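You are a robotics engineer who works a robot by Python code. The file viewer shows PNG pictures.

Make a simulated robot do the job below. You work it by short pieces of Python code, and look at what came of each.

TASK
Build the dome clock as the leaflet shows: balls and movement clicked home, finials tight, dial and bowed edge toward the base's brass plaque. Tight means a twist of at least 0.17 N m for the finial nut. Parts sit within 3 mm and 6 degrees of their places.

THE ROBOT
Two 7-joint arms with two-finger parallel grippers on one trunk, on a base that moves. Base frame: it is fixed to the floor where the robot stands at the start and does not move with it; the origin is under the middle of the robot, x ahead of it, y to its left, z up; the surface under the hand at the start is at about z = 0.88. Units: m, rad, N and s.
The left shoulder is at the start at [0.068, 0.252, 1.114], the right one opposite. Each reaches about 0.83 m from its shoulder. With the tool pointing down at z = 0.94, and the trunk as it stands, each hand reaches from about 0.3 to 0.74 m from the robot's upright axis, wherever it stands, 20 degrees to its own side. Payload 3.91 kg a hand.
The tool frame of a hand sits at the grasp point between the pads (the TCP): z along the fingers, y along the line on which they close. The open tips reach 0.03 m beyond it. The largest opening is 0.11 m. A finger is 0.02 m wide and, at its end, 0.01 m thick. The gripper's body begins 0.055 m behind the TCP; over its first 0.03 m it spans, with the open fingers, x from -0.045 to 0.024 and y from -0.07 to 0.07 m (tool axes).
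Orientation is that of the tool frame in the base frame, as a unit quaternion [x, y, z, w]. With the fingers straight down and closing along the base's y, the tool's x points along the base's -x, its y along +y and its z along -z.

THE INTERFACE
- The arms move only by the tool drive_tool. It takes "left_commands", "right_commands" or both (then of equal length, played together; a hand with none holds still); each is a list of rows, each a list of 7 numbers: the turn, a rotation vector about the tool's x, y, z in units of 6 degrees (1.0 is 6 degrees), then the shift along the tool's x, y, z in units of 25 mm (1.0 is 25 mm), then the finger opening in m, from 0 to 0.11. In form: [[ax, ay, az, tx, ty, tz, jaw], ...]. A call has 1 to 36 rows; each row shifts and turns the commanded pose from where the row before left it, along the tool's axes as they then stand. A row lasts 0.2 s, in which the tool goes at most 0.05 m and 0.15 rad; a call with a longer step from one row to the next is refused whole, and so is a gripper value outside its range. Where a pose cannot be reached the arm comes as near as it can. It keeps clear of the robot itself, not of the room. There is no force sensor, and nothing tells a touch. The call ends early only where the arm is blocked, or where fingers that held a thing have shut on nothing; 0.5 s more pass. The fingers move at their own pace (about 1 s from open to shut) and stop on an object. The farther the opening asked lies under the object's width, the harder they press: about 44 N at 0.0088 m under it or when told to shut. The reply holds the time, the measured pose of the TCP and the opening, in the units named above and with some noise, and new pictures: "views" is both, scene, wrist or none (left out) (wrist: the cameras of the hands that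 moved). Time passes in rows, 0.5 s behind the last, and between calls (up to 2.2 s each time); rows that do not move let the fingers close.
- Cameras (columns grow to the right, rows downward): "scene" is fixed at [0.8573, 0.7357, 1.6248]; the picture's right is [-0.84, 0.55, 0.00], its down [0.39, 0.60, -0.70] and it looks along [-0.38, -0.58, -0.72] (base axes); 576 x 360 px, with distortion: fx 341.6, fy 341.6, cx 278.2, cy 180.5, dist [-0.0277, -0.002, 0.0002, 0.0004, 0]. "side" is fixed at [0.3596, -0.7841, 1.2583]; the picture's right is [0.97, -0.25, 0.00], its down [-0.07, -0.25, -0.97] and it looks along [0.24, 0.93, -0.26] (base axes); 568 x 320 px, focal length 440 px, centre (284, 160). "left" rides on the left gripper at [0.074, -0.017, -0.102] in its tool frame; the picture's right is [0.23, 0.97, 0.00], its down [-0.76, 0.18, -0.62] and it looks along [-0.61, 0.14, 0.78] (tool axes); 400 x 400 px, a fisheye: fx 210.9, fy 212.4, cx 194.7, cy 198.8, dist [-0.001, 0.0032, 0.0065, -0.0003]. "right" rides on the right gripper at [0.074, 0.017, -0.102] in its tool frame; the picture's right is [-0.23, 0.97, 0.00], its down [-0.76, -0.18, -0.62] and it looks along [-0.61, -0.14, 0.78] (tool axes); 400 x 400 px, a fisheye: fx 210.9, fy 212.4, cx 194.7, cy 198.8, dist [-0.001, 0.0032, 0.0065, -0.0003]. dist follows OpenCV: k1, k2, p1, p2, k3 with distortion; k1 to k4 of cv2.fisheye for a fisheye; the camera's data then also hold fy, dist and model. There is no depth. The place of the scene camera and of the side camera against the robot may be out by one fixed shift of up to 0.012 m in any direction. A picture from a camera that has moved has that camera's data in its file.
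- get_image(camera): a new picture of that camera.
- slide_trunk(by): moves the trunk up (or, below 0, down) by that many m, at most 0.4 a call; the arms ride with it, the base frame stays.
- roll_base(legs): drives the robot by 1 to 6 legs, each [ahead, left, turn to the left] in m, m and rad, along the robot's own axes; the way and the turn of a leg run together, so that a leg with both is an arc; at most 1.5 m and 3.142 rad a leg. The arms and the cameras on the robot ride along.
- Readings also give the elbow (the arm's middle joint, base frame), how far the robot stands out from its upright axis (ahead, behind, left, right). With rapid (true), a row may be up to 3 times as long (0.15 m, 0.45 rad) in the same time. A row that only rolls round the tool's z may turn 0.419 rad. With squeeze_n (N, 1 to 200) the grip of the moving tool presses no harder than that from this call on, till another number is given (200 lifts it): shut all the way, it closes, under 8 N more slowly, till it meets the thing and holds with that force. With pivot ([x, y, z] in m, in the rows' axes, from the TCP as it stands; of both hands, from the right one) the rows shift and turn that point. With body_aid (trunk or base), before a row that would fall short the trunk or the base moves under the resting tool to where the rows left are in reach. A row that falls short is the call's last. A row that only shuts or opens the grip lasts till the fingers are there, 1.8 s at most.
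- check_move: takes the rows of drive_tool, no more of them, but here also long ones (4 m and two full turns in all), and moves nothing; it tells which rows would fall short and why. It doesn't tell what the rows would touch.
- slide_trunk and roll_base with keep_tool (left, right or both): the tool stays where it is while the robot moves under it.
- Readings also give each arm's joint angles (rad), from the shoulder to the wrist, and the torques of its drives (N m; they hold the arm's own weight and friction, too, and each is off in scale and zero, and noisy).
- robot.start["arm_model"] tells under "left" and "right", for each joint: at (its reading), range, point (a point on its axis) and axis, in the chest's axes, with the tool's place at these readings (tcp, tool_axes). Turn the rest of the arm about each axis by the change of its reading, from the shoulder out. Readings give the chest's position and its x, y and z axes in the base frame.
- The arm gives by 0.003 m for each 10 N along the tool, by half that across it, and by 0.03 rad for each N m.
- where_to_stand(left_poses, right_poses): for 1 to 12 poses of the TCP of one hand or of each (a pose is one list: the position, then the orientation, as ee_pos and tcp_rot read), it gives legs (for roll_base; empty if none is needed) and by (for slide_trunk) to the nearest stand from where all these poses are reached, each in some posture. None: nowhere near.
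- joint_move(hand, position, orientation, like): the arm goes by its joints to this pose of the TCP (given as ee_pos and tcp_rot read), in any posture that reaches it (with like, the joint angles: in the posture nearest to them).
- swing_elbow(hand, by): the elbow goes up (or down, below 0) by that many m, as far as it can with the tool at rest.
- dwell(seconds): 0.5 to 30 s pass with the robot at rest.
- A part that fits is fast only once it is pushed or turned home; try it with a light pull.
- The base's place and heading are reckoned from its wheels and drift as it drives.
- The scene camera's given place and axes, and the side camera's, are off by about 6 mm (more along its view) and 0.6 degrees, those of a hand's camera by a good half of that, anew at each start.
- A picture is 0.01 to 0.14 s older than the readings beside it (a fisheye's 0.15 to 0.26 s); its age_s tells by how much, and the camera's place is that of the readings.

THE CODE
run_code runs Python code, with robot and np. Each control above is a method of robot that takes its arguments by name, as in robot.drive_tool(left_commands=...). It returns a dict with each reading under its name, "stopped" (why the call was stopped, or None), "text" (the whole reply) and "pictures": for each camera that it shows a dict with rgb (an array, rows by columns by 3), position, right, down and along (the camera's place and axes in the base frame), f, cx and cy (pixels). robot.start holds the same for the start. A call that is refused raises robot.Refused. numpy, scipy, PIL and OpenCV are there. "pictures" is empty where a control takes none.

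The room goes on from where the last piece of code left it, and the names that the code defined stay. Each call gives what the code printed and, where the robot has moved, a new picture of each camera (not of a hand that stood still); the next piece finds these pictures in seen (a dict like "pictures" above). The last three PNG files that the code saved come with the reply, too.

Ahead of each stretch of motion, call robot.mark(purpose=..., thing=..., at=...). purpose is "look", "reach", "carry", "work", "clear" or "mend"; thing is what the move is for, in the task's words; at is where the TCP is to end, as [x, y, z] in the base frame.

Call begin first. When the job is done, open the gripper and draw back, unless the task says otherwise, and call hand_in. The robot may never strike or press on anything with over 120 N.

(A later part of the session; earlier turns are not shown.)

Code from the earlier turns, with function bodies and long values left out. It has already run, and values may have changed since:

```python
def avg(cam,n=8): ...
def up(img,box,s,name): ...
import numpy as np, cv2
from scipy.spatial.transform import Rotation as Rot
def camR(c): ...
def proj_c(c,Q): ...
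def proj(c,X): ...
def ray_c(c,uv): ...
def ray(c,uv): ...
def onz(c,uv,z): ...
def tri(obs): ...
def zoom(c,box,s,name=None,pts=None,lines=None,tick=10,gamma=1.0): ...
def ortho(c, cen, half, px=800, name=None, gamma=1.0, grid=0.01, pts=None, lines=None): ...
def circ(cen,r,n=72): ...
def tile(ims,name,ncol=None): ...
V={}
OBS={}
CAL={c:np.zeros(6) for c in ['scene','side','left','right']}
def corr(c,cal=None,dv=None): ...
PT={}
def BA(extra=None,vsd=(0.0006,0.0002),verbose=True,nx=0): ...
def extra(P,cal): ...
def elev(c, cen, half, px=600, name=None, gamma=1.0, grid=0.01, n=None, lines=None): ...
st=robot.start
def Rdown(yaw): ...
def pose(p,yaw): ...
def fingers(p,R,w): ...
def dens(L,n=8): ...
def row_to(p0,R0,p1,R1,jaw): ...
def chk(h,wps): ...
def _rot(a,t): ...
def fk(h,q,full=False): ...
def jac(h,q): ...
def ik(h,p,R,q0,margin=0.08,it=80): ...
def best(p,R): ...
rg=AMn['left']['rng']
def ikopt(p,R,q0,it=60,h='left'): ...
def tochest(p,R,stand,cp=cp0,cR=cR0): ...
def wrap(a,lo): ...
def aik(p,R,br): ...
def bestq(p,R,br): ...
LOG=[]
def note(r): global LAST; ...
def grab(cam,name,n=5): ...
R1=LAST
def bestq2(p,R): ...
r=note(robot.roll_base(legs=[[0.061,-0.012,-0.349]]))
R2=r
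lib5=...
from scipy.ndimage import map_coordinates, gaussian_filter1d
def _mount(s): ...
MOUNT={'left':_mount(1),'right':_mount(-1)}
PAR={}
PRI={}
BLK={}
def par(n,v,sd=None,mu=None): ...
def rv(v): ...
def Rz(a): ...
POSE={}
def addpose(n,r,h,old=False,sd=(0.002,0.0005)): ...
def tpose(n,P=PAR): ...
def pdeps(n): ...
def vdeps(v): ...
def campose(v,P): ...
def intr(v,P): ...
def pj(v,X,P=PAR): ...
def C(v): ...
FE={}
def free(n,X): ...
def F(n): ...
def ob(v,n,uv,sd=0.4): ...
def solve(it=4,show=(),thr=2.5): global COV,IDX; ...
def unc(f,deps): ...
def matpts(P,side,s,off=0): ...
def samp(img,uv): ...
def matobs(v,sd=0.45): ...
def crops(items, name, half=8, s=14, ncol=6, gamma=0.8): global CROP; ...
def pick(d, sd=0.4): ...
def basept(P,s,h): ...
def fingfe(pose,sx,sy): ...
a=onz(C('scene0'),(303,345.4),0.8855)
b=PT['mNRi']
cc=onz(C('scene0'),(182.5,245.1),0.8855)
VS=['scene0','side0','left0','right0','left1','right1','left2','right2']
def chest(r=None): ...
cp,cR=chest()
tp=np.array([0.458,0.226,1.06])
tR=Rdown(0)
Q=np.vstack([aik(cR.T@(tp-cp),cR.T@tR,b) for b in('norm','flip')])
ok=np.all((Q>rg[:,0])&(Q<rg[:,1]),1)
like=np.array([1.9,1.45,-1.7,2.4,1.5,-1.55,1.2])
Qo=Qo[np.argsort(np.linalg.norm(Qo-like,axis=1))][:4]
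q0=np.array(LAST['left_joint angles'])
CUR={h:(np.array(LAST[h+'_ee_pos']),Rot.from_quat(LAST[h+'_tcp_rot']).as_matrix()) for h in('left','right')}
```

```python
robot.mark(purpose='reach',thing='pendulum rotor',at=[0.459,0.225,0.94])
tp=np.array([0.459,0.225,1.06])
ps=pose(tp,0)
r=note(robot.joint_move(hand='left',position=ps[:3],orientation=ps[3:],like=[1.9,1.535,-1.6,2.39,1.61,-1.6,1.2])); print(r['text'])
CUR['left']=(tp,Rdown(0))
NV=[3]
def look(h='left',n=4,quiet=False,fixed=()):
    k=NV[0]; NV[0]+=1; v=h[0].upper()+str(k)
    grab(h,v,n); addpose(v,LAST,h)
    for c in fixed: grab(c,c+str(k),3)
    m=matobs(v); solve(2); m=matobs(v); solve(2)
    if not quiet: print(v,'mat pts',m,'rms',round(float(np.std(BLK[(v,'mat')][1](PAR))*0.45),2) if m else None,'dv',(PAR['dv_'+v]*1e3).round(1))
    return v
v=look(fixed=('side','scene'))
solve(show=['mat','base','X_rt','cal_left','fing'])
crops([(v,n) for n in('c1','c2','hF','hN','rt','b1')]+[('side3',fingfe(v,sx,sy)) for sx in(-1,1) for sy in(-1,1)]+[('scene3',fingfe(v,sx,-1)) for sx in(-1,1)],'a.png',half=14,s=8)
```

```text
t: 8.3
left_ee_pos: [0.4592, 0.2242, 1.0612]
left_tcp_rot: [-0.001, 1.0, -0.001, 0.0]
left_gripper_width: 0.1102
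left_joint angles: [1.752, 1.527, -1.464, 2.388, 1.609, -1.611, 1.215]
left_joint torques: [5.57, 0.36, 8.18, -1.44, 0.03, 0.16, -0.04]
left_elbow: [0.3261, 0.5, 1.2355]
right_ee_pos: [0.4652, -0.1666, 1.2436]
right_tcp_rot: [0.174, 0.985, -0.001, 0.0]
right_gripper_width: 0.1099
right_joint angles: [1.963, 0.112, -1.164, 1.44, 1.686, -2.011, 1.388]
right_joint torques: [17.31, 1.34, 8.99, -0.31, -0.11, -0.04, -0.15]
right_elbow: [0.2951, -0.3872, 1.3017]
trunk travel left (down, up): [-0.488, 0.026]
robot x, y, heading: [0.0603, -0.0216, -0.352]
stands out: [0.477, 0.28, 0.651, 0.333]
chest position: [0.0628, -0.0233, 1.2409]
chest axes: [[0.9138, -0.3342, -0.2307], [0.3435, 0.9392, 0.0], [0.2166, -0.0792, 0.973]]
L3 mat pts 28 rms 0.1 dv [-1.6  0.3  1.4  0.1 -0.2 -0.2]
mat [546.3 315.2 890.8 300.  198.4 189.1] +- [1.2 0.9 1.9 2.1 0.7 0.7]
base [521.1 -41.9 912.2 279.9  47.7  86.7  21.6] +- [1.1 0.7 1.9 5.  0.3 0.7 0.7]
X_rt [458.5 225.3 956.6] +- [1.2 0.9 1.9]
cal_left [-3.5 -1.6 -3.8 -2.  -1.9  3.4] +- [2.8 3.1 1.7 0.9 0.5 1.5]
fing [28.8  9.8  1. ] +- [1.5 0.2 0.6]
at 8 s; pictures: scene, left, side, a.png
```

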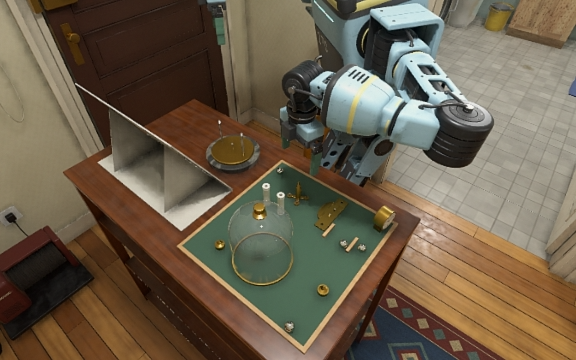

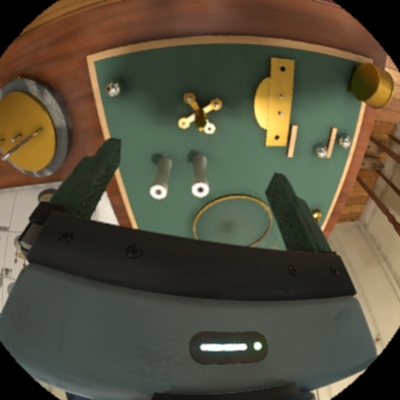

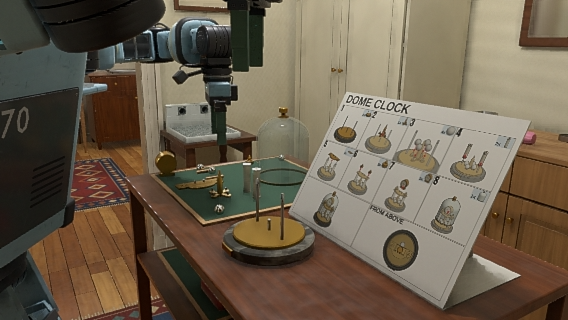

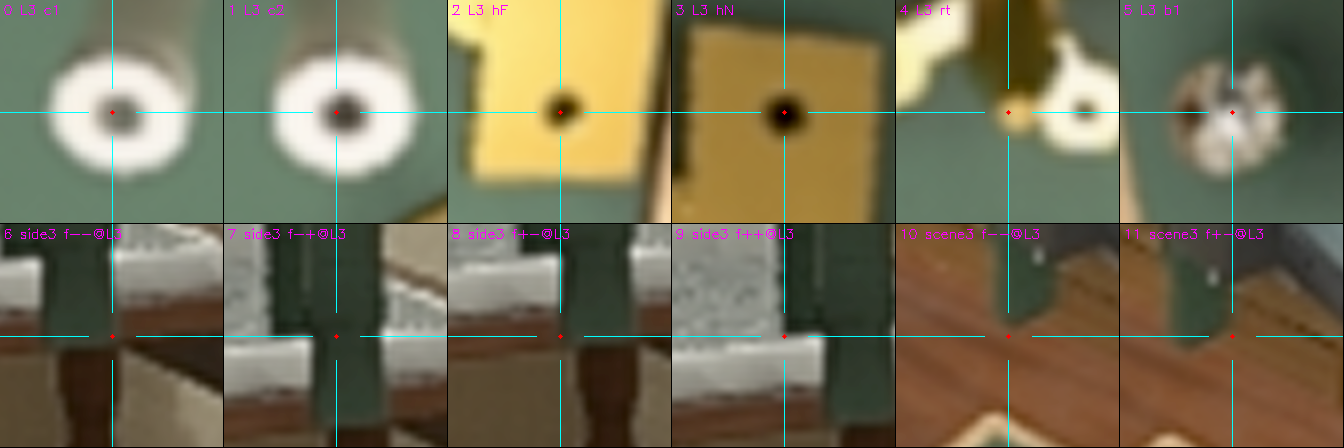

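```python
pick({0:(119,116),1:(344,114),2:(563,110),3:(785,116),4:(1015,114),9:(785,336),10:(1010,329,0.6)},0.35)
solve(show=['mat','X_rt','X_c1','cal_left','fing'])
lib6=r'''
from scipy.spatial.transform import Slerp
JAW={'left':0.11,'right':0.11}
def yawof(R): return np.degrees(np.arctan2(-R[0,1],R[1,1]))
def plan(h,wps,v=0.04,w=0.14,blend=0.02,nmin=1,slow_end=True):
    # wps: (pos, yaw or R, jaw or None); corners are rounded; returns poses per row
    p0,R0=CUR[h]; Ps=[np.array(p0)];Rs=[R0];Js=[JAW[h]]
    for q in wps:
        Ps.append(np.array(q[0],float)); Rs.append(Rs[-1] if q[1] is None else Rdown(q[1]) if np.isscalar(q[1]) else q[1]); Js.append(q[2] if len(q)>2 and q[2] is not None else Js[-1])
    d=[max(np.linalg.norm(Ps[i+1]-Ps[i])/(wps[i][3] if len(wps[i])>3 else v),Rot.from_matrix(Rs[i].T@Rs[i+1]).magnitude()/w,1e-3) for i in range(len(wps))]
    T=np.concatenate([[0],np.cumsum(d)]); L=T[-1]
    n=max(nmin,int(np.ceil(L+(1.0 if L>1 else 0))))
    st=np.ones(n)
    if n>=3: st[0]=0.55; st[-1]=0.45
    t=np.cumsum(st)/st.sum()*L; t[-1]=L
    sl=Slerp(T,Rot.from_matrix(Rs)); Ps=np.array(Ps); out=[]
    f=lambda a:np.array([np.interp(a,T,Ps[:,k]) for k in range(3)])
    for a in t:
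        b=min(blend/v,a,L-a); p=np.mean([f(a+x*b) for x in np.linspace(-1,1,9)],0)
        out.append((p,sl(min(a,L)).as_matrix(),float(np.interp(a,T,Js))))
    return out
def rows_of(h,poses):
    p,R=CUR[h]; rows=[]
    for q,R1,j in poses: rows.append([float(x) for x in row_to(p,R,q,R1,j)]); p,R=q,R1
    return rows
def state(h,r=None):
    r=r or LAST; p=np.array(r[h+'_ee_pos']); R=Rot.from_quat(r[h+'_tcp_rot']).as_matrix()
    return '%s p %s err %s rot err(mrad) %s yaw %.1f w %.1f q %s tau %s'%(h,(p*1e3).round(1),((p-CUR[h][0])*1e3).round(1),(Rot.from_matrix(R@CUR[h][1].T).as_rotvec()*1e3).round(0),yawof(R),r[h+'_gripper_width']*1e3,np.round(r[h+'_joint angles'],2),np.round(r[h+'_joint torques'],2))
def play(left=None,right=None,check=True,**kw):
    P={h:list(x) for h,x in(('left',left),('right',right)) if x}; n=max(len(x) for x in P.values())
    for x in P.values(): x+= [x[-1]]*(n-len(x))
    A={h+'_commands':rows_of(h,x) for h,x in P.items()}
    if check:
        t=robot.check_move(**A)['text']
        if 'every row is in reach' not in t: raise RuntimeError(t)
    r=note(robot.drive_tool(**A,**kw))
    for h,x in P.items(): CUR[h]=(x[-1][0],x[-1][1]); JAW[h]=x[-1][2]; print('t',r['t'],n,'rows',state(h))
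    LOG[-1]['cmd']=dict(CUR)
    if r['stopped']: print('STOPPED',r['stopped'],r['text'][:400])
    return r
def go(*wps,v=0.04,nmin=1,blend=0.02,**kw): return play(left=plan('left',wps,v=v,nmin=nmin,blend=blend),**kw)
def jaw(j,h='left',**kw): return play(**{h:[(CUR[h][0],CUR[h][1],j)]},check=False,**kw)
'''
open('lib6.py','w').write(lib6); exec(lib6)
x=F('rt')
robot.mark(purpose='reach',thing='pendulum rotor',at=[float(x[0]),float(x[1]),0.94])
play(left=plan('left',[([x[0],x[1],0.985],0,0.045)],nmin=7),right=plan('right',[([0.31,-0.22,1.09],-20)]))
v=look(fixed=('side','scene')); vr=look('right')
crops([(v,n) for n in('c1','c2','hF','hN','rt','b1')]+[(vr,n) for n in('pRt','pLt','pCt','pRf','pLf','c1')]+[('side2',fingfe('right2',sx,sy)) for sx in(-1,1) for sy in(-1,1)]+[('side4',fingfe(vr,sx,1)) for sx in(-1,1)]+[(v,fingfe(v,sx,sy)) for sx in(-1,1) for sy in(-1,1)],'a.png',half=14,s=8)
```

```text
mat [546.6 316.2 890.5 300.3 198.9 189.6] +- [0.8 0.8 1.6 2.  0.6 0.6]
X_rt [458.6 226.2 956.2] +- [0.7 0.6 1.6]
X_c1 [542.6 195.4 962.1] +- [0.7 0.6 1.5]
cal_left [-3.3 -0.7 -3.2 -2.3 -2.2  3.6] +- [2.8 3.1 1.7 0.6 0.4 1.4]
fing [28.6  9.7  0.9] +- [1.4 0.2 0.4]
t 10.2 7 rows left p [458.7 225.8 984.8] err [ 0.1 -0.4 -0.2] rot err(mrad) [0. 2. 0.] yaw -0.0 w 44.7 q [ 1.6   1.52 -1.58  2.37  1.41 -1.43  1.22] tau [ 6.07  1.91  8.42 -0.25  0.13 -0.02 -0.03]
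t 10.2 7 rows right p [ 310.2 -218.2 1091.3] err [0.2 1.8 1.3] rot err(mrad) [-2.  0. -3.] yaw -20.1 w 109.9 q [ 1.87  0.56 -1.46  2.28  1.7  -1.64  1.73] tau [13.69 -0.24  8.86 -0.9   0.04 -0.19 -0.15]
L4 mat pts 28 rms 0.08 dv [-2.2  0.2 -1.  -0.2 -0.9  0.8]
R5 mat pts 11 rms 0.09 dv [-0.9 -0.4 -1.7  0.2 -0.2 -0. ]
at 10 s; pictures: scene, right, left, side, a.png
```

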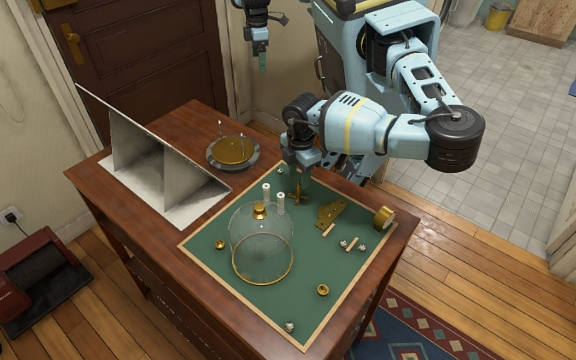

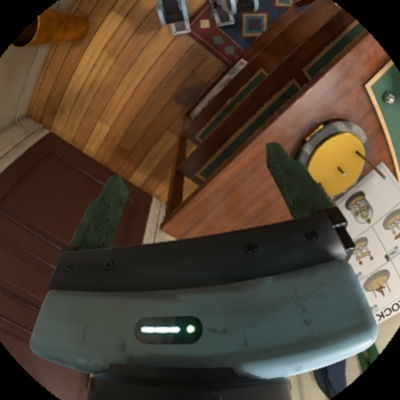

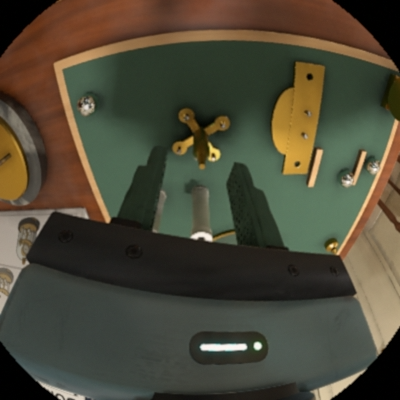

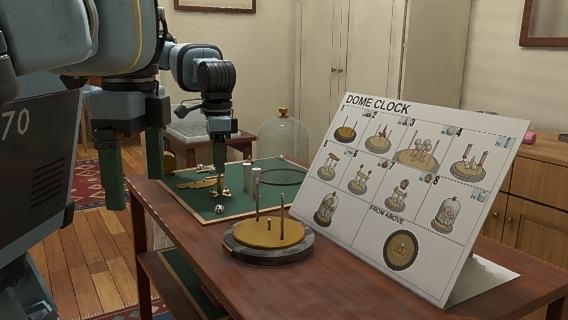

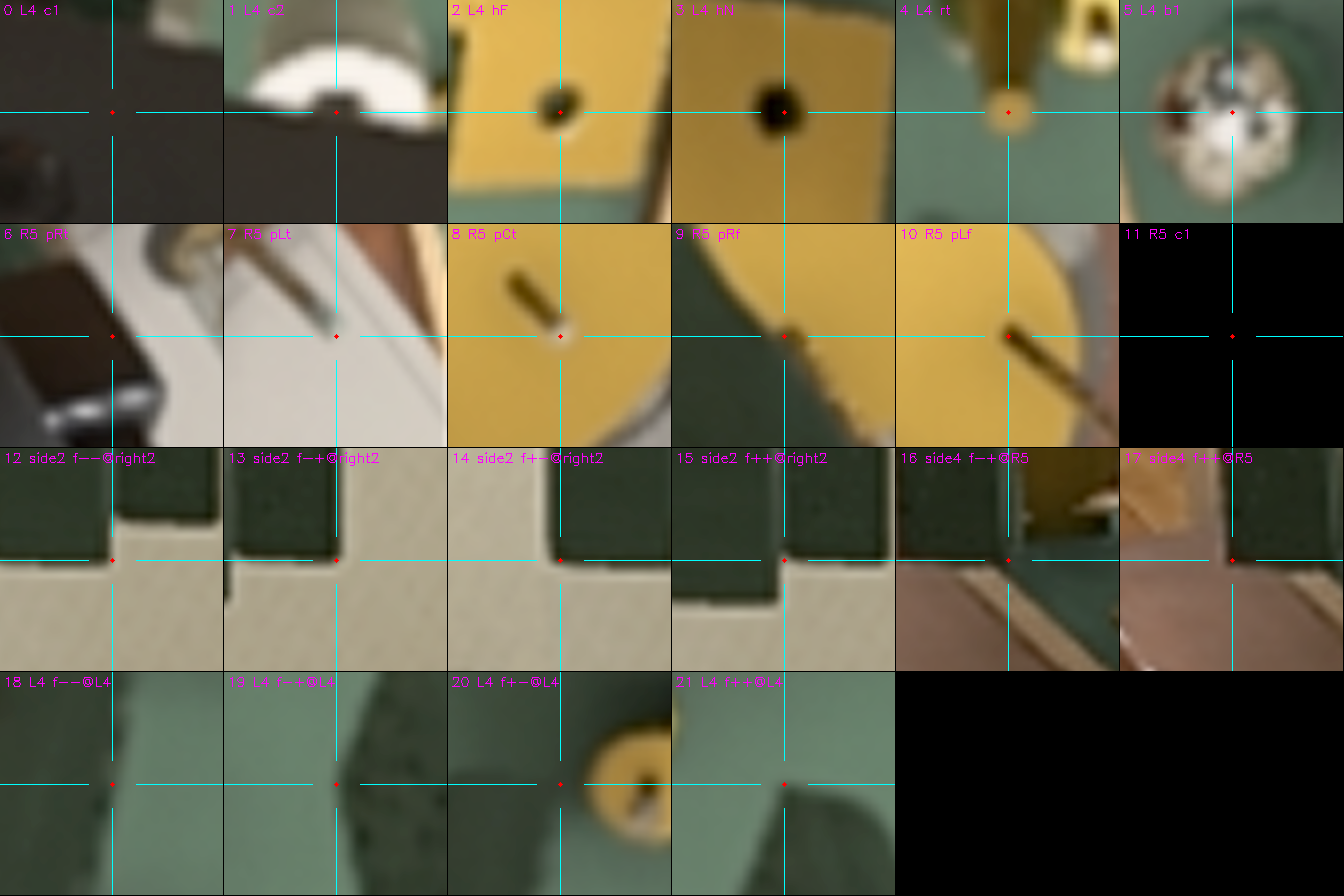

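```python
pick({2:(561,111,.5),3:(779,112,.5),4:(1009,112),8:(560,335),10:(1011,334,.5),13:(339,558),17:(1230,564,.6),19:(335,784,.7),21:(784,783,.5)},0.35)
solve(show=['mat','base','X_rt','cal_left','fing','dv_L4'])
x=F('rt')
tile([zoom(V['L4'],(165,100,240,175),9,gamma=0.7),ortho(C('L4'),[x[0],x[1],0.897],0.04,675,gamma=0.7),zoom(V['L4'],(65,85,110,125),11,gamma=0.7),zoom(V['L4'],(330,150,390,195),11,gamma=0.7)],'a.png',2)
```

```text
mat [546.9 317.5 889.  299.5 199.2 189.9] +- [0.7 0.6 1.5 1.8 0.6 0.5]
base [521.4 -41.  910.6 278.8  47.9  87.   21.5] +- [0.5 0.5 1.5 4.9 0.3 0.6 0.6]
X_rt [458.7 227.2 955.2] +- [0.6 0.4 1.5]
cal_left [-3.2 -1.6 -2.1 -2.  -2.2  3.2] +- [2.6 3.  1.5 0.5 0.3 1.4]
fing [28.8  9.8  1. ] +- [1.3 0.1 0.3]
dv_L4 [-2.   0.4 -1.2 -0.2 -0.9  0.8] +- [1.4 1.7 1.4 0.4 0.4 0.4]
at 10 s; pictures: a.png
```

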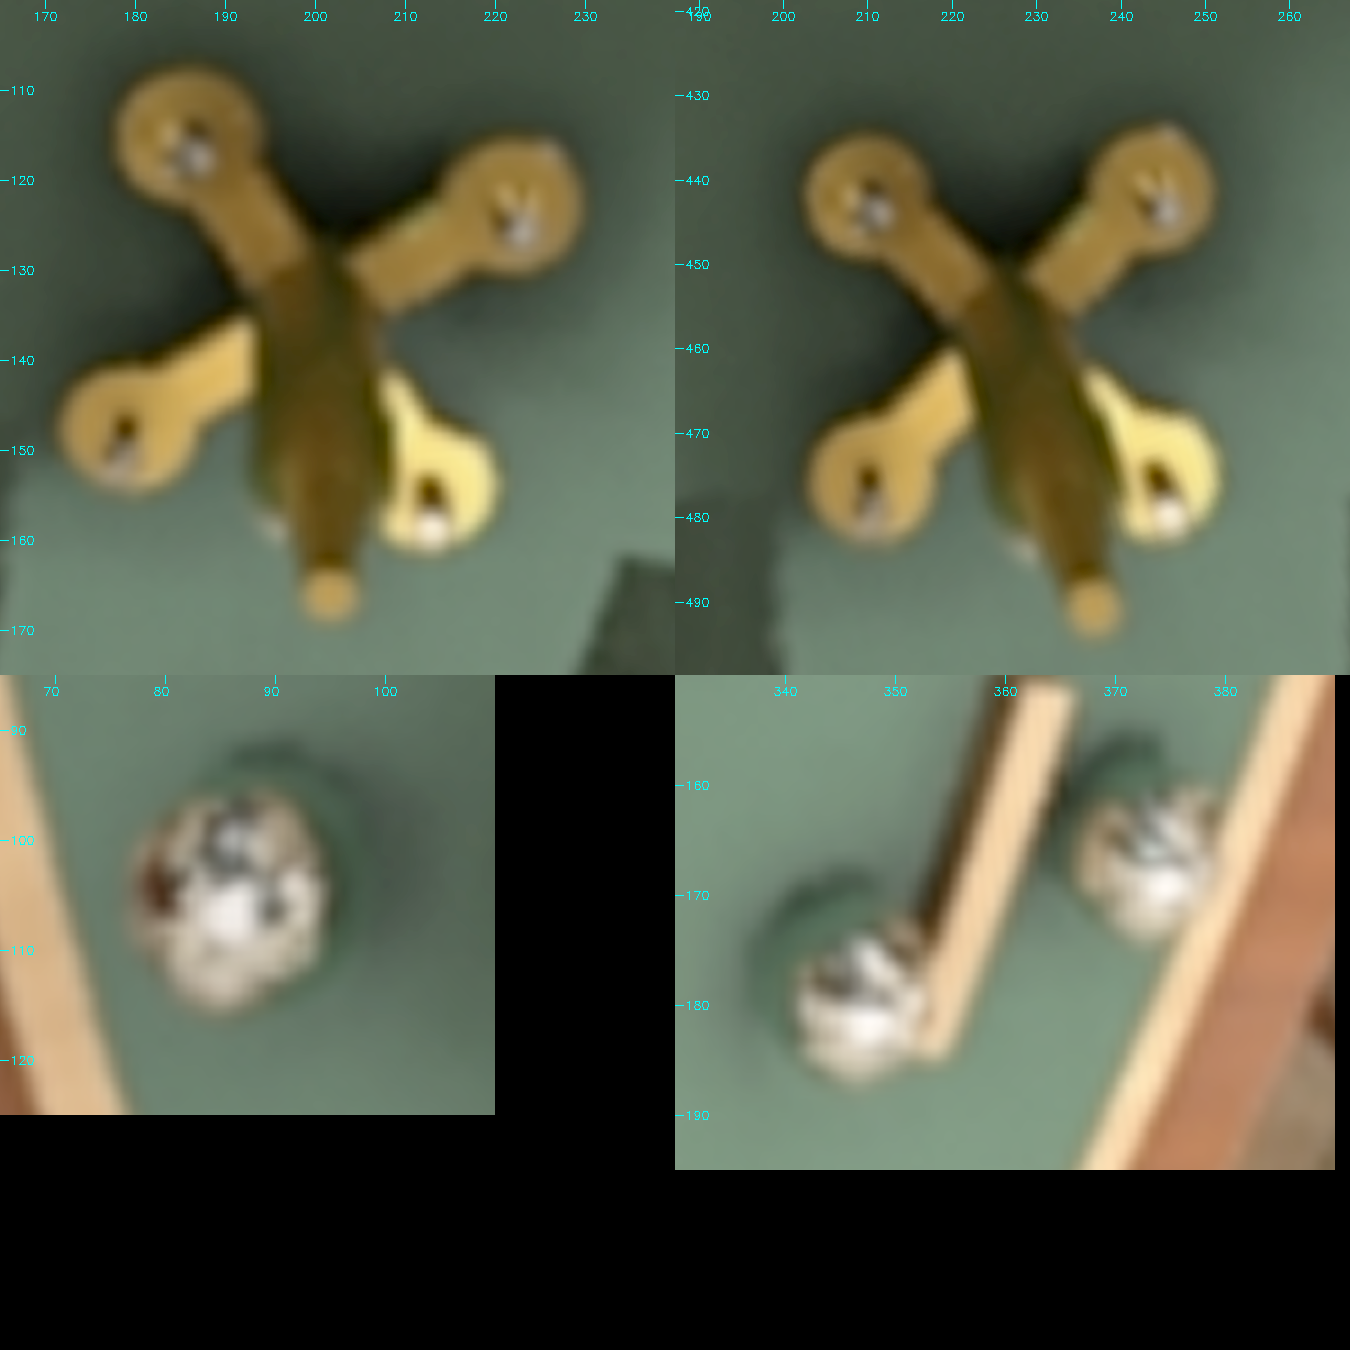

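```python
par('rotg',[0.024,0.006,0.058],0.01); par('rot0',[x[0],x[1],0.897,np.radians(46)],0.05)
def rotloc(P,k,kind):
    g=P['rotg']
    if kind=='tip': return np.array([0,0,g[2]])
    return np.array([g[0]*np.cos(k*np.pi/2),g[0]*np.sin(k*np.pi/2),g[1] if kind=='pin' else 0])
def rotfe(nm):
    for kind in('pad','pin','tip'):
        for k in range(4):
            FE['%s.%s%d'%(nm,kind,k)]=([nm,'rotg'],lambda P,k=k,kind=kind:P[nm][:3]+Rz(P[nm][3])@rotloc(P,k,kind))
rotfe('rot0')
for k,a,b in[(0,(212.9,154.1),(213,158.8)),(1,(221.8,122.8),(222.8,125.7)),(2,(185.9,115.2),(186.9,117.7)),(3,(179.3,147.6),(178.7,151.7))]:
    ob('L4','rot0.pad%d'%k,a,0.3); ob('L4','rot0.pin%d'%k,b,0.4)
BLK[('rt=',)]=(['X_rt','rot0','rotg'],lambda P:(P['X_rt']-FE['rot0.tip0'][1](P))/0.00005,1)
solve(show=['rot0','rotg','dv_L4','mat'])
x=PAR['rot0']; print(np.degrees(x[3]),tpose('L4')[0]-CUR['left'][0])
go(([x[0],x[1]+0.0005,0.939],0,0.03),v=0.015)
jaw(0.0,squeeze_n=30)
v=look(fixed=('side',))
crops([(v,'rot0.%s%d'%(kd,k)) for kd in('pad','pin') for k in range(4)]+[(v,'hF'),(v,'hN'),(v,'rot0.tip0')],'a.png',half=14,s=8)
```

```text
big ('L4', 'rot0.pin2') [-1.3  0.2]
rot0 [458.7 227.2 896.1 800.2] +- [0.6 0.4 1.8 5.4]
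rotg [23.9  9.  59.1] +- [0.2 0.6 0.8]
dv_L4 [-2.   0.5 -1.2 -0.2 -0.9  0.8] +- [1.4 1.7 1.4 0.4 0.4 0.4]
mat [546.9 317.5 889.  299.5 199.2 189.9] +- [0.7 0.6 1.5 1.8 0.6 0.5]
45.850156095023614 [-0.0002 -0.0013  0.0006]
t 11.6 5 rows left p [459.  228.3 938.2] err [ 0.3  0.6 -0.8] rot err(mrad) [0. 2. 0.] yaw -0.0 w 31.4 q [ 1.5   1.49 -1.64  2.33  1.29 -1.32  1.23] tau [ 5.96  3.15  8.07  0.06  0.08  0.14 -0.06]
t 12.6 1 rows left p [458.7 227.9 938.1] err [ 0.   0.2 -0.9] rot err(mrad) [0. 2. 0.] yaw -0.0 w 13.2 q [ 1.5   1.49 -1.64  2.33  1.29 -1.32  1.23] tau [ 5.67  3.26  8.37 -0.03  0.19  0.15 -0.08]
  big ('L4', 'rot0.pin2') [-1.3  0.2]
  big ('L4', 'rot0.pin2') [-1.3  0.2]
L6 mat pts 27 rms 0.07 dv [-2.2  0.3 -0.6 -0.1 -0.6  0.1]
at 13 s; pictures: scene, left, side, a.png
```

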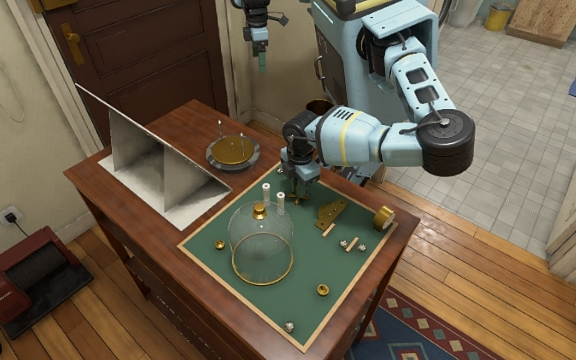

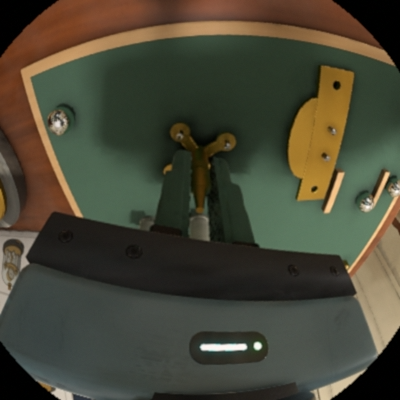

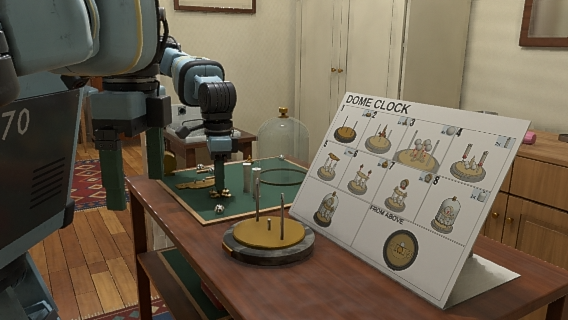

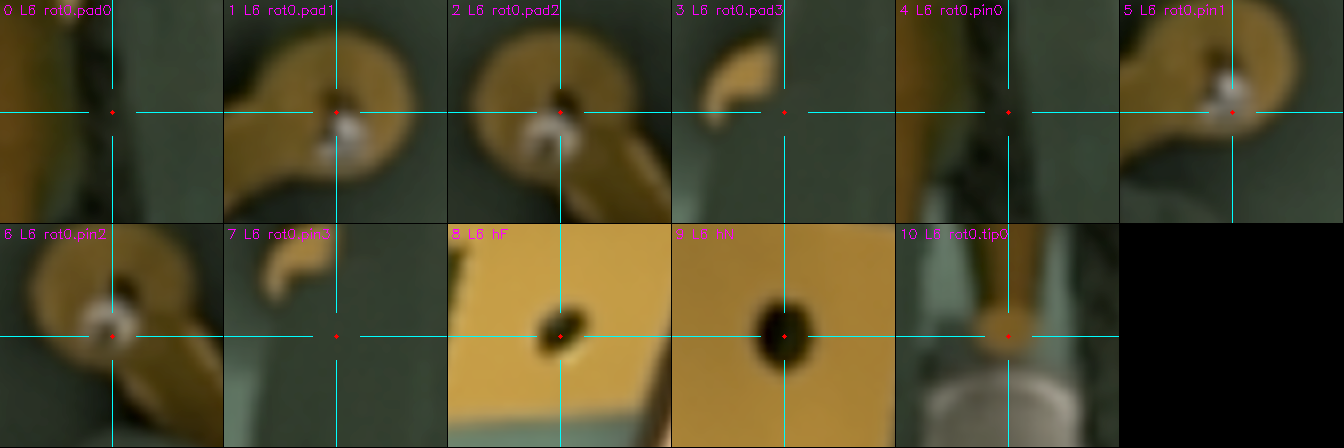

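```python
pick({8:(562,335,.6),9:(784,335,.5)})
solve()
b=PAR['base']; yw=np.degrees(b[3]-PAR['rot0'][3]); print(yw)
robot.mark(purpose='carry',thing='pendulum rotor',at=[float(b[0]),float(b[1]),0.961])
go(([0.459,0.222,1.01],0),([0.485,0.10,1.062],yw/2),([b[0],b[1],1.062],yw),([b[0],b[1],1.005],yw,None,0.025))
v=look(fixed=('side','scene'))
zoom(V[v],(90,80,320,250),6,'a.png',gamma=0.8,pts=[pj(v,F(n))[0] for n in('pRt','pRf','pLt','pLf','pCt','pCf')])
```

```text
big ('L4', 'rot0.pin2') [-1.3  0.2]
-29.87983454452319
t 15.7 13 rows left p [ 521.2  -42.2 1004.8] err [-0.3 -1.4 -0.2] rot err(mrad) [-2.  1.  1.] yaw -29.8 w 13.2 q [ 1.73  0.62 -1.6   1.85  1.49 -1.52  1.06] tau [15.98  0.76 10.74 -0.56  0.13  0.01  0.01]
  big ('L4', 'rot0.pin2') [-1.3  0.2]
  big ('L4', 'rot0.pin2') [-1.3  0.2]
L7 mat pts 19 rms 0.04 dv [ 0.4 -0.2 -0.   0.   0.1  0.1]
at 16 s; pictures: scene, left, side, a.png
```

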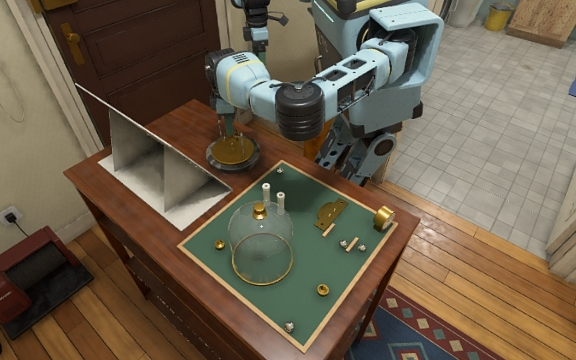

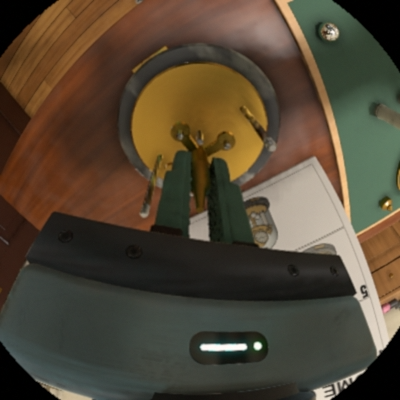

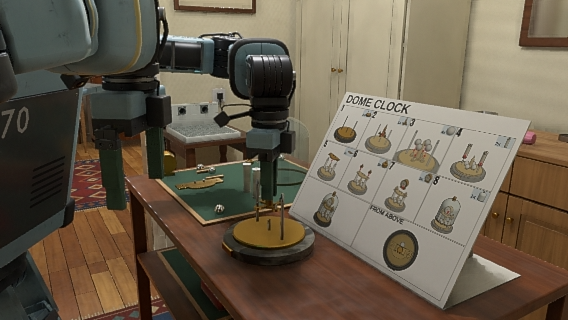

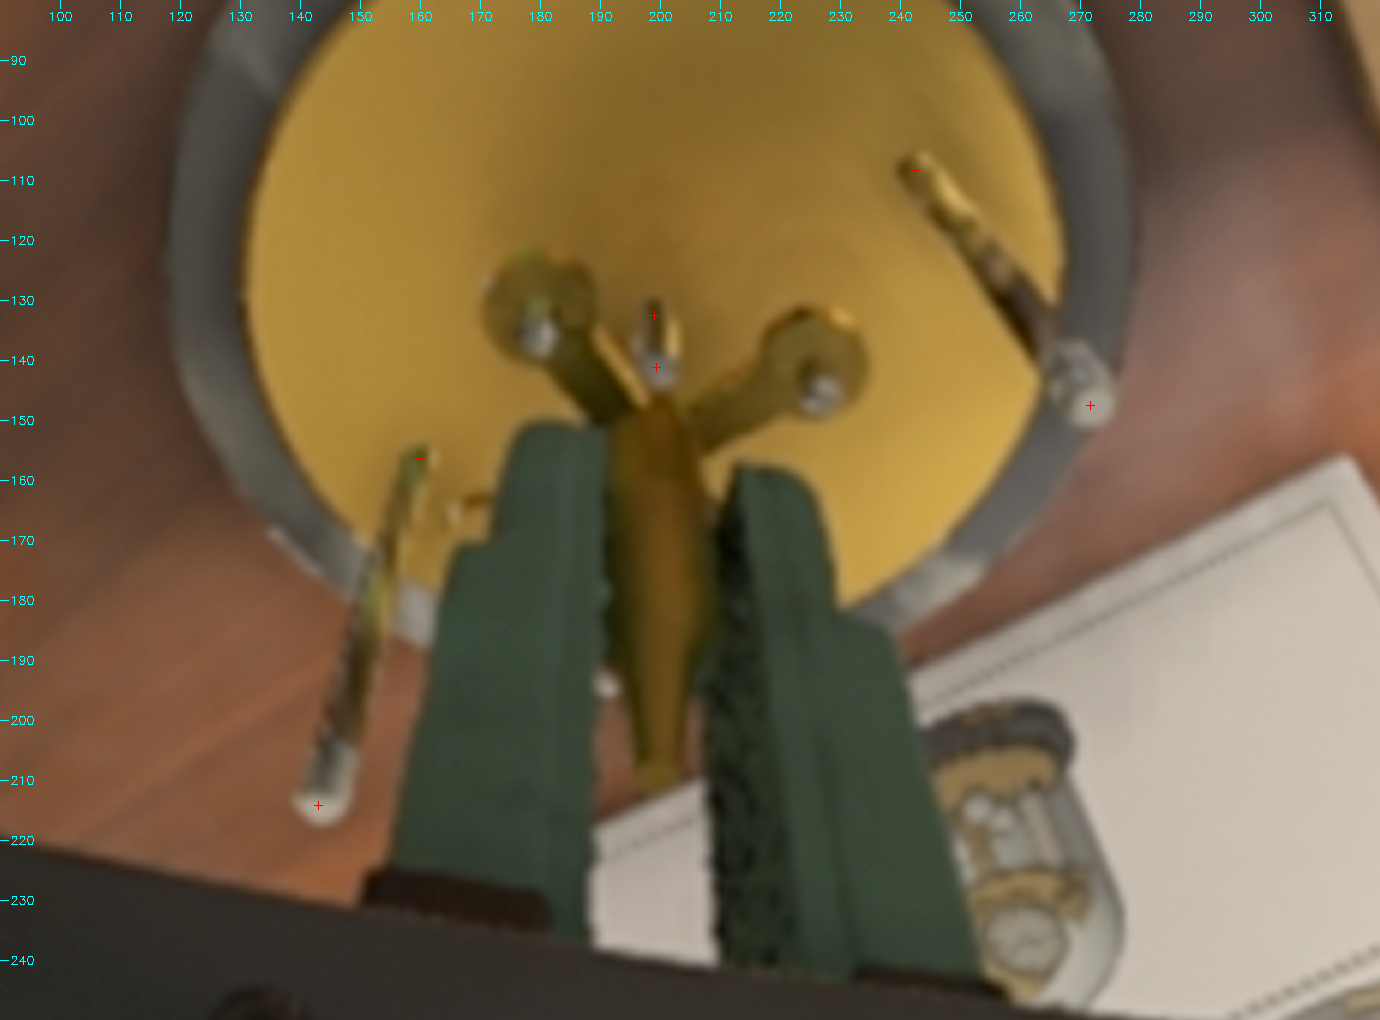

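```python
BLK.pop(('L4','rot0.pin2'))
for n,uv,sd in[('pRt',(143.3,213.5),.5),('pLt',(271.8,147.7),.4),('pCt',(200,142),.4),('pLf',(242.5,108),.6),('pRf',(159.7,156.7),.6),('pCf',(199.2,132.3),.6)]: ob('L7',n,uv,sd)
for n,o in[('rot0.pad1',(1,-7)),('rot0.pad2',(-5,-6)),('rot0.tip0',(-1,-5))]:
    u=pj('L6',F(n))[0]+np.array(o)/8; print(n,u); ob('L6',n,u,0.7)
solve(show=['mat','base','rot0','rotg','cal_left','fing','dv_L6','dv_L7'])
def intool(v,X): p,R=tpose(v); return (np.array(X)-p)@R
def toolz(v,uv,z):
    p,R=tpose(v); c=C(v); d=ray(c,uv)[0]@R; o=(c['position']-p)@R; return o+d*(z-o[2])/d[2]
print('rotor in tool at grip',intool('L6',PAR['rot0'][:3]))
zp=intool('L6',PAR['rot0'][:3])[2]
a=toolz('L7',(179.7,131.3),zp); b_=toolz('L7',(226,140.2),zp); t=toolz('L7',(199.5,208.7),zp-PAR['rotg'][2]); print(a,b_,t,(a+b_)/2-[PAR['rotg'][0]*0.7071,0,0],np.degrees(np.arctan2(*(b_-a)[:2])))
for n in('pCt','pCf'): print(n,unc(lambda P:(FE[n][1](P)-tpose('L7',P)[0])@tpose('L7',P)[1],['base','dv_L7']))
print(tpose('L7')[0],CUR['left'][0],tpose('L7')[1][:,2])
```

```text
rot0.pad1 [226.3238 141.4618]
rot0.pad2 [179.863  131.9381]
rot0.tip0 [199.4912 209.9587]
mat [546.9 317.9 888.8 299.8 199.2 189.9] +- [0.6 0.5 1.4 1.6 0.5 0.5]
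base [521.6 -40.8 910.3 278.   48.   86.8  21.9] +- [0.5 0.4 1.5 3.6 0.2 0.5 0.6]
rot0 [458.7 227.4 895.4 804.2] +- [0.6 0.4 1.7 5.3]
rotg [24.   9.2 59.4] +- [0.2 0.6 0.7]
cal_left [-2.9 -1.9 -2.2 -1.8 -2.2  2.9] +- [2.5 2.9 1.4 0.5 0.3 1.4]
fing [29.   9.8  1.1] +- [1.3 0.1 0.3]
dv_L6 [-2.3  0.6 -0.7  0.  -0.5  0.1] +- [1.3 1.7 1.2 0.3 0.3 0.3]
dv_L7 [ 0.5 -0.1  0.1 -0.1 -0.   0.1] +- [1.6 1.6 1.4 0.4 0.4 0.4]
rotor in tool at grip [-0.0001  0.0002  0.0428]
[ 0.0173 -0.0177  0.0428] [0.0185 0.0164 0.0428] [ 0.001  -0.0002 -0.0166] [ 0.0009 -0.0007  0.0428] 1.9733068355737222
pCt (array([0.0003, 0.0016, 0.0728]), array([0.0004, 0.0003, 0.0015]))
pCf (array([0.0003, 0.0016, 0.0946]), array([0.0004, 0.0003, 0.0015]))
[ 0.5211 -0.0422  1.0049] [ 0.5215 -0.0408  1.005 ] [-0.0004 -0.0015 -1.    ]
at 16 s; pictures: none, as the robot has not moved
```

```python
go(([0.5222,-0.0406,0.985],-30.3),v=0.012)
v=look()
crops([(v,n) for n in('pRt','pLt','pLf','pRf','pCf')],'a.png',half=10,s=12)
print(tpose(v)[0])
```

```text
t 16.6 3 rows left p [520.9 -39.6 984.5] err [-1.3  1.  -0.5] rot err(mrad) [ 2. -1.  1.] yaw -30.3 w 13.2 q [ 1.7   0.62 -1.62  1.84  1.46 -1.49  1.05] tau [15.62  0.34 10.4  -0.67  0.1   0.11 -0.05]
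L8 mat pts 15 rms 0.03 dv [-1.7 -0.1 -0.7  0.2 -0.6 -0.3]
[ 0.5211 -0.0402  0.9842]
at 17 s; pictures: scene, left, side, a.png
```

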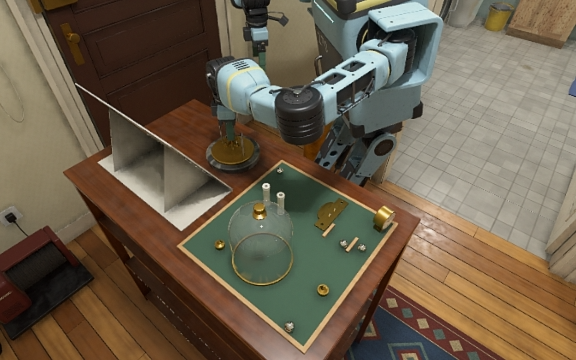

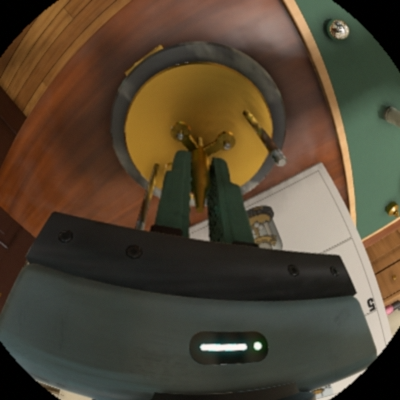

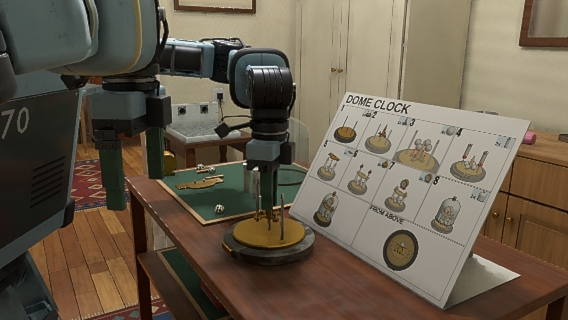

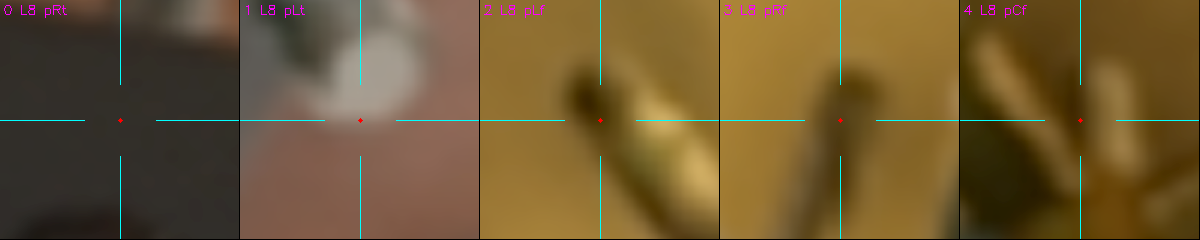

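```python
pick({1:(376,79,.4),2:(600,94,.7),3:(848,94,.7),4:(1090,90,.8)})
for n in POSE: PRI['dv_'+n]=(np.zeros(6),np.array([0.0025]*3+[0.0009]*3))
solve(show=['base','cal_left']+['dv_'+n for n in POSE]); print(tpose('L8')[0], np.mean(BLK[('L8','mat')][1](PAR)))
for v in ['L3','L4','L6','L7','L8']:
    c=V[v]; Rt=camR(c)@MOUNT['left'][1].T; pt=c['position']-Rt@MOUNT['left'][0]
    print(v,'cam-data tcp',pt,'reading',POSE[v][0],'fit',tpose(v)[0],(Rot.from_matrix(Rt@POSE[v][1].T).as_rotvec()*1e3).round(1))
for r in LOG[2:]:
    cp,cR=chest(r); p,R=fk('left',r['left_joint angles']); print(r['t'],cR@p+cp,r['left_ee_pos'],cp,r['right_ee_pos'],r['robot x, y, heading'])
d=np.abs(seen['left']['rgb'].astype(float)-V['L8']['f32']).mean(); print(d)
tile([zoom(V['L8'],(130,95,300,235),4,gamma=0.8,pts=[pj('L8',F(n))[0] for n in('pRt','pRf','pLt','pLf','pCt','pCf')]),zoom(seen['side'],(240,180,296,240),10,gamma=0.8,pts=[pj('side0',F(n))[0] for n in('pRt','pRf','pLt','pLf','pCt','pCf')])],'a.png')
```

```text
base [521.4 -40.4 910.1 277.9  47.9  87.   22. ] +- [0.6 0.5 1.5 3.5 0.2 0.5 0.6]
cal_left [-2.7 -1.5 -2.1 -2.1 -2.1  3.1] +- [2.5 2.9 1.5 0.5 0.3 1.4]
dv_left0 [ 0.4 -0.8 -0.7  0.7 -0.2 -0.7] +- [1.7 2.  1.7 0.7 0.7 0.6]
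dv_left1 [ 0.1 -1.9  0.8 -0.7  0.2  1.6] +- [1.8 1.8 1.8 0.7 0.8 0.7]
dv_left2 [ 1.3 -0.  -0.3 -0.5  0.9 -0.6] +- [1.6 1.7 1.4 0.7 0.7 0.6]
dv_right0 [-0.4 -0.2 -0.   0.4 -0.4 -0.5] +- [1.9 2.2 1.7 0.7 0.6 0.6]
dv_right1 [ 0.7 -2.6  0.1 -0.3  0.2  0.7] +- [1.7 1.9 1.7 0.7 0.7 0.7]
dv_right2 [ 1.3  1.8  0.   0.   1.  -0.1] +- [1.8 1.9 1.8 0.6 0.7 0.7]
dv_L3 [ 1.4  0.7  1.8  0.1  0.5 -1.6] +- [1.5 1.9 1.5 0.5 0.5 0.4]
dv_L4 [-1.2  0.2 -1.2 -0.5 -0.7  0.6] +- [1.5 1.9 1.4 0.5 0.5 0.4]
dv_R5 [-0.1 -1.1 -1.2  0.3 -0.2 -0.2] +- [2.  2.2 1.9 0.7 0.7 0.7]
dv_L6 [-2.1  0.9 -0.6 -0.2 -0.6  0.1] +- [1.4 2.1 1.4 0.5 0.5 0.5]
dv_L7 [ 0.2 -0.1 -0.  -0.4  0.4  0.1] +- [1.8 1.8 1.6 0.5 0.5 0.5]
dv_L8 [ 0.4 -0.3 -0.7  1.1 -1.4  0.6] +- [1.9 2.2 1.8 0.5 0.5 0.6]
[ 0.522  -0.041   0.9851] -0.015333164509220343
L3 cam-data tcp [0.4585 0.2245 1.0605] reading [0.4592 0.2242 1.0612] fit [0.4593 0.2247 1.0596] [ 0.6 -0.9  2.4]
L4 cam-data tcp [0.4579 0.2265 0.9856] reading [0.4587 0.2258 0.9848] fit [0.4582 0.2251 0.9854] [-0.6 -1.7 -2.3]
L6 cam-data tcp [0.4587 0.2274 0.938 ] reading [0.4587 0.2279 0.9381] fit [0.4585 0.2273 0.9382] [ 1.2 -0.4 -2.3]
L7 cam-data tcp [ 0.52   -0.0408  1.0039] reading [ 0.5212 -0.0422  1.0048] fit [ 0.5208 -0.0418  1.0049] [ 1.6  1.1 -1.3]
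L8 cam-data tcp [ 0.5217 -0.0416  0.9852] reading [ 0.5209 -0.0396  0.9845] fit [ 0.522  -0.041   0.9851] [-3.2  0.  -1.2]
8.3 [0.459  0.2257 1.0605] [0.4592, 0.2242, 1.0612] [ 0.0628 -0.0233  1.2409] [0.4652, -0.1666, 1.2436] [0.0603, -0.0216, -0.352]
10.2 [0.4584 0.2255 0.9854] [0.4587, 0.2258, 0.9848] [ 0.0644 -0.0245  1.2389] [0.3102, -0.2182, 1.0913] [0.0603, -0.0216, -0.352]
11.6 [0.4588 0.2279 0.9387] [0.459, 0.2283, 0.9382] [ 0.0644 -0.0245  1.2389] [0.3102, -0.2182, 1.0914] [0.0603, -0.0216, -0.352]
12.6 [0.4588 0.2278 0.9387] [0.4587, 0.2279, 0.9381] [ 0.0644 -0.0246  1.2389] [0.3102, -0.2182, 1.0913] [0.0603, -0.0216, -0.352]
15.7 [ 0.5204 -0.0414  1.0037] [0.5212, -0.0422, 1.0048] [ 0.0629 -0.0235  1.2394] [0.3102, -0.2182, 1.0912] [0.0603, -0.0216, -0.352]
16.6 [ 0.5221 -0.0399  0.9842] [0.5209, -0.0396, 0.9845] [ 0.063  -0.0235  1.2394] [0.3102, -0.2182, 1.0914] [0.0603, -0.0216, -0.352]
1.8689682291666667
at 17 s; pictures: a.png
```

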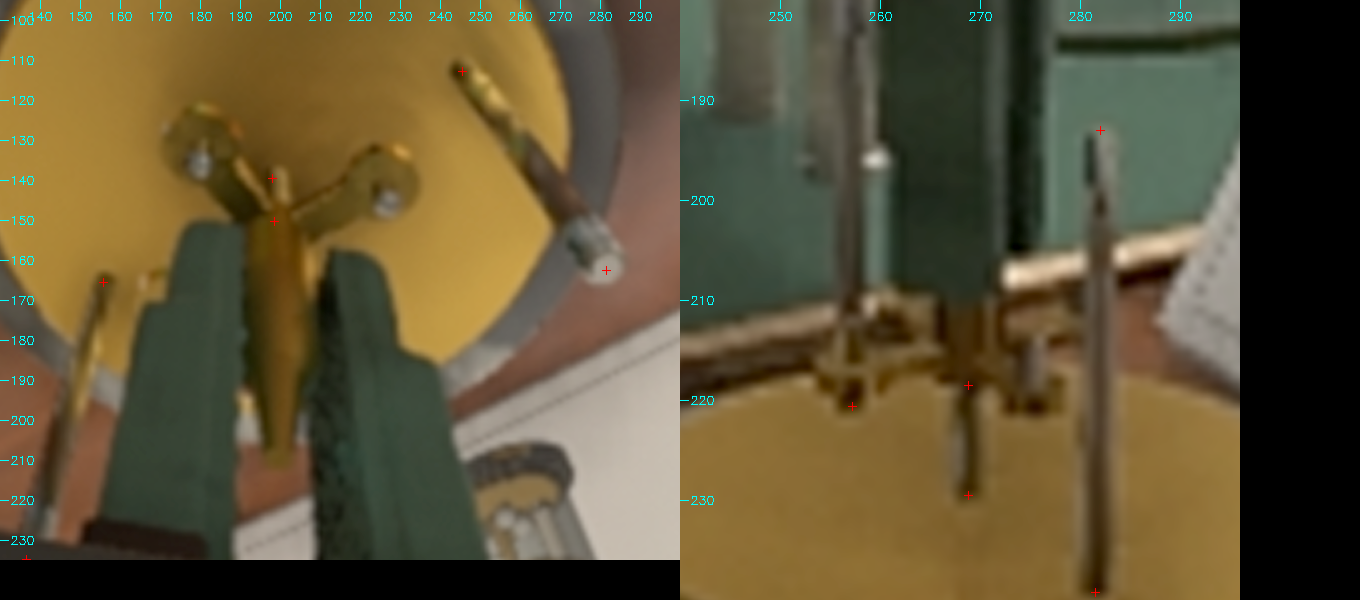

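```python
def fuse(v,r,cmd=None,h='left'):
    c=V[v]; Rt=camR(c)@MOUNT[h][1].T; pt=c['position']-Rt@MOUNT[h][0]
    cp,cR=chest(r); p,R=fk(h,r[h+'_joint angles'])
    ps=[np.array(r[h+'_ee_pos']),pt,cR@p+cp]; Rs=[Rot.from_quat(r[h+'_tcp_rot']).as_matrix(),Rt,cR@R]; w=[1,1,0.7]
    if cmd is not None: ps.append(cmd[0]); Rs.append(cmd[1]); w.append(2.0)
    POSE[v]=(np.average(ps,0,w),Rot.from_matrix(Rs).mean(w).as_matrix(),False,r[h+'_gripper_width'])
    par('dv_'+v,np.zeros(6),[0.0012]*3+[0.0004 if cmd is not None else 0.00055]*3)
for v,i,cm in[('L3',2,(np.array([0.459,0.225,1.06]),Rdown(0))),('L4',3,None),('L6',5,None),('L7',6,None),('L8',7,None)]:
    fuse(v,LOG[i],cm or LOG[i]['cmd']['left'])
def look(h='left',n=4,fixed=(),touch=False):
    k=NV[0]; NV[0]+=1; v=h[0].upper()+str(k)
    grab(h,v,n); fuse(v,LAST,None if touch else CUR[h],h)
    for c in fixed: grab(c,c+str(k),3)
    m=matobs(v); solve(2,thr=99); m=matobs(v); solve(1,thr=99)
    print(v,'mat pts',m,'fit-cmd mm',((tpose(v)[0]-CUR[h][0])*1e3).round(1),'mrad',(Rot.from_matrix(tpose(v)[1]@CUR[h][1].T).as_rotvec()*1e3).round(1))
    return v
def wrench(r0,r1=None,h='left'):
    r1=r1 or LAST; cp,cR=chest(r1); J=jac(h,r1[h+'_joint angles'])[0]
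    d=np.array(r1[h+'_joint torques'])-r0[h+'_joint torques']; W=1/np.array([0.6,0.8,0.3,0.4,0.1,0.1,0.05])
    f=np.linalg.lstsq(J[:3].T*W[:,None],d*W,rcond=None)[0]; return (cR@f).round(1)
solve(show=['base','mat','rot0','cal_left','fing']); print(tpose('L8')[0],intool('L8',F('pCt')),intool('L6',PAR['rot0'][:3]))
r0=LAST
go(([0.5219,-0.0404,0.982],None,None,0.004),([0.5219,-0.0404,0.972],None,None,0.005),blend=0.001)
print('force on world',wrench(r0))
v=look(fixed=('side',),touch=True)
tile([zoom(V[v],(130,95,300,235),4,gamma=0.8,pts=[pj(v,F(n))[0] for n in('pRt','pRf','pLt','pLf','pCt','pCf')]),zoom(V['side9'],(240,190,296,246),10,gamma=0.8)],'a.png')
```

```text
base [521.3 -39.9 910.1 277.3  47.9  87.   22.1] +- [0.5 0.3 1.5 3.4 0.2 0.5 0.6]
mat [546.7 318.3 888.8 299.4 199.  189.8] +- [0.6 0.5 1.4 1.5 0.5 0.4]
rot0 [458.6 227.9 895.6 804.2] +- [0.5 0.3 1.7 5.3]
cal_left [-2.4 -1.9 -2.4 -2.  -2.1  3. ] +- [2.5 2.8 1.3 0.5 0.3 1.4]
fing [29.   9.8  1. ] +- [1.3 0.1 0.3]
[ 0.522  -0.0405  0.9851] [0.0009 0.0001 0.0529] [-0.0001  0.0002  0.0427]
t 17.7 4 rows left p [521.4 -41.5 972.2] err [-0.5 -1.1  0.2] rot err(mrad) [ 2. -1.  1.] yaw -30.3 w 13.2 q [ 1.68  0.61 -1.63  1.83  1.44 -1.47  1.05] tau [15.65  0.31 10.4  -0.58  0.03  0.12 -0.03]
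force on world [ 0.3 -0.1 -0.1]
L9 mat pts 17 fit-cmd mm [-0.5  0.1 -0.2] mrad [ 1.5 -0.  -0.2]
at 18 s; pictures: scene, left, side, a.png
```

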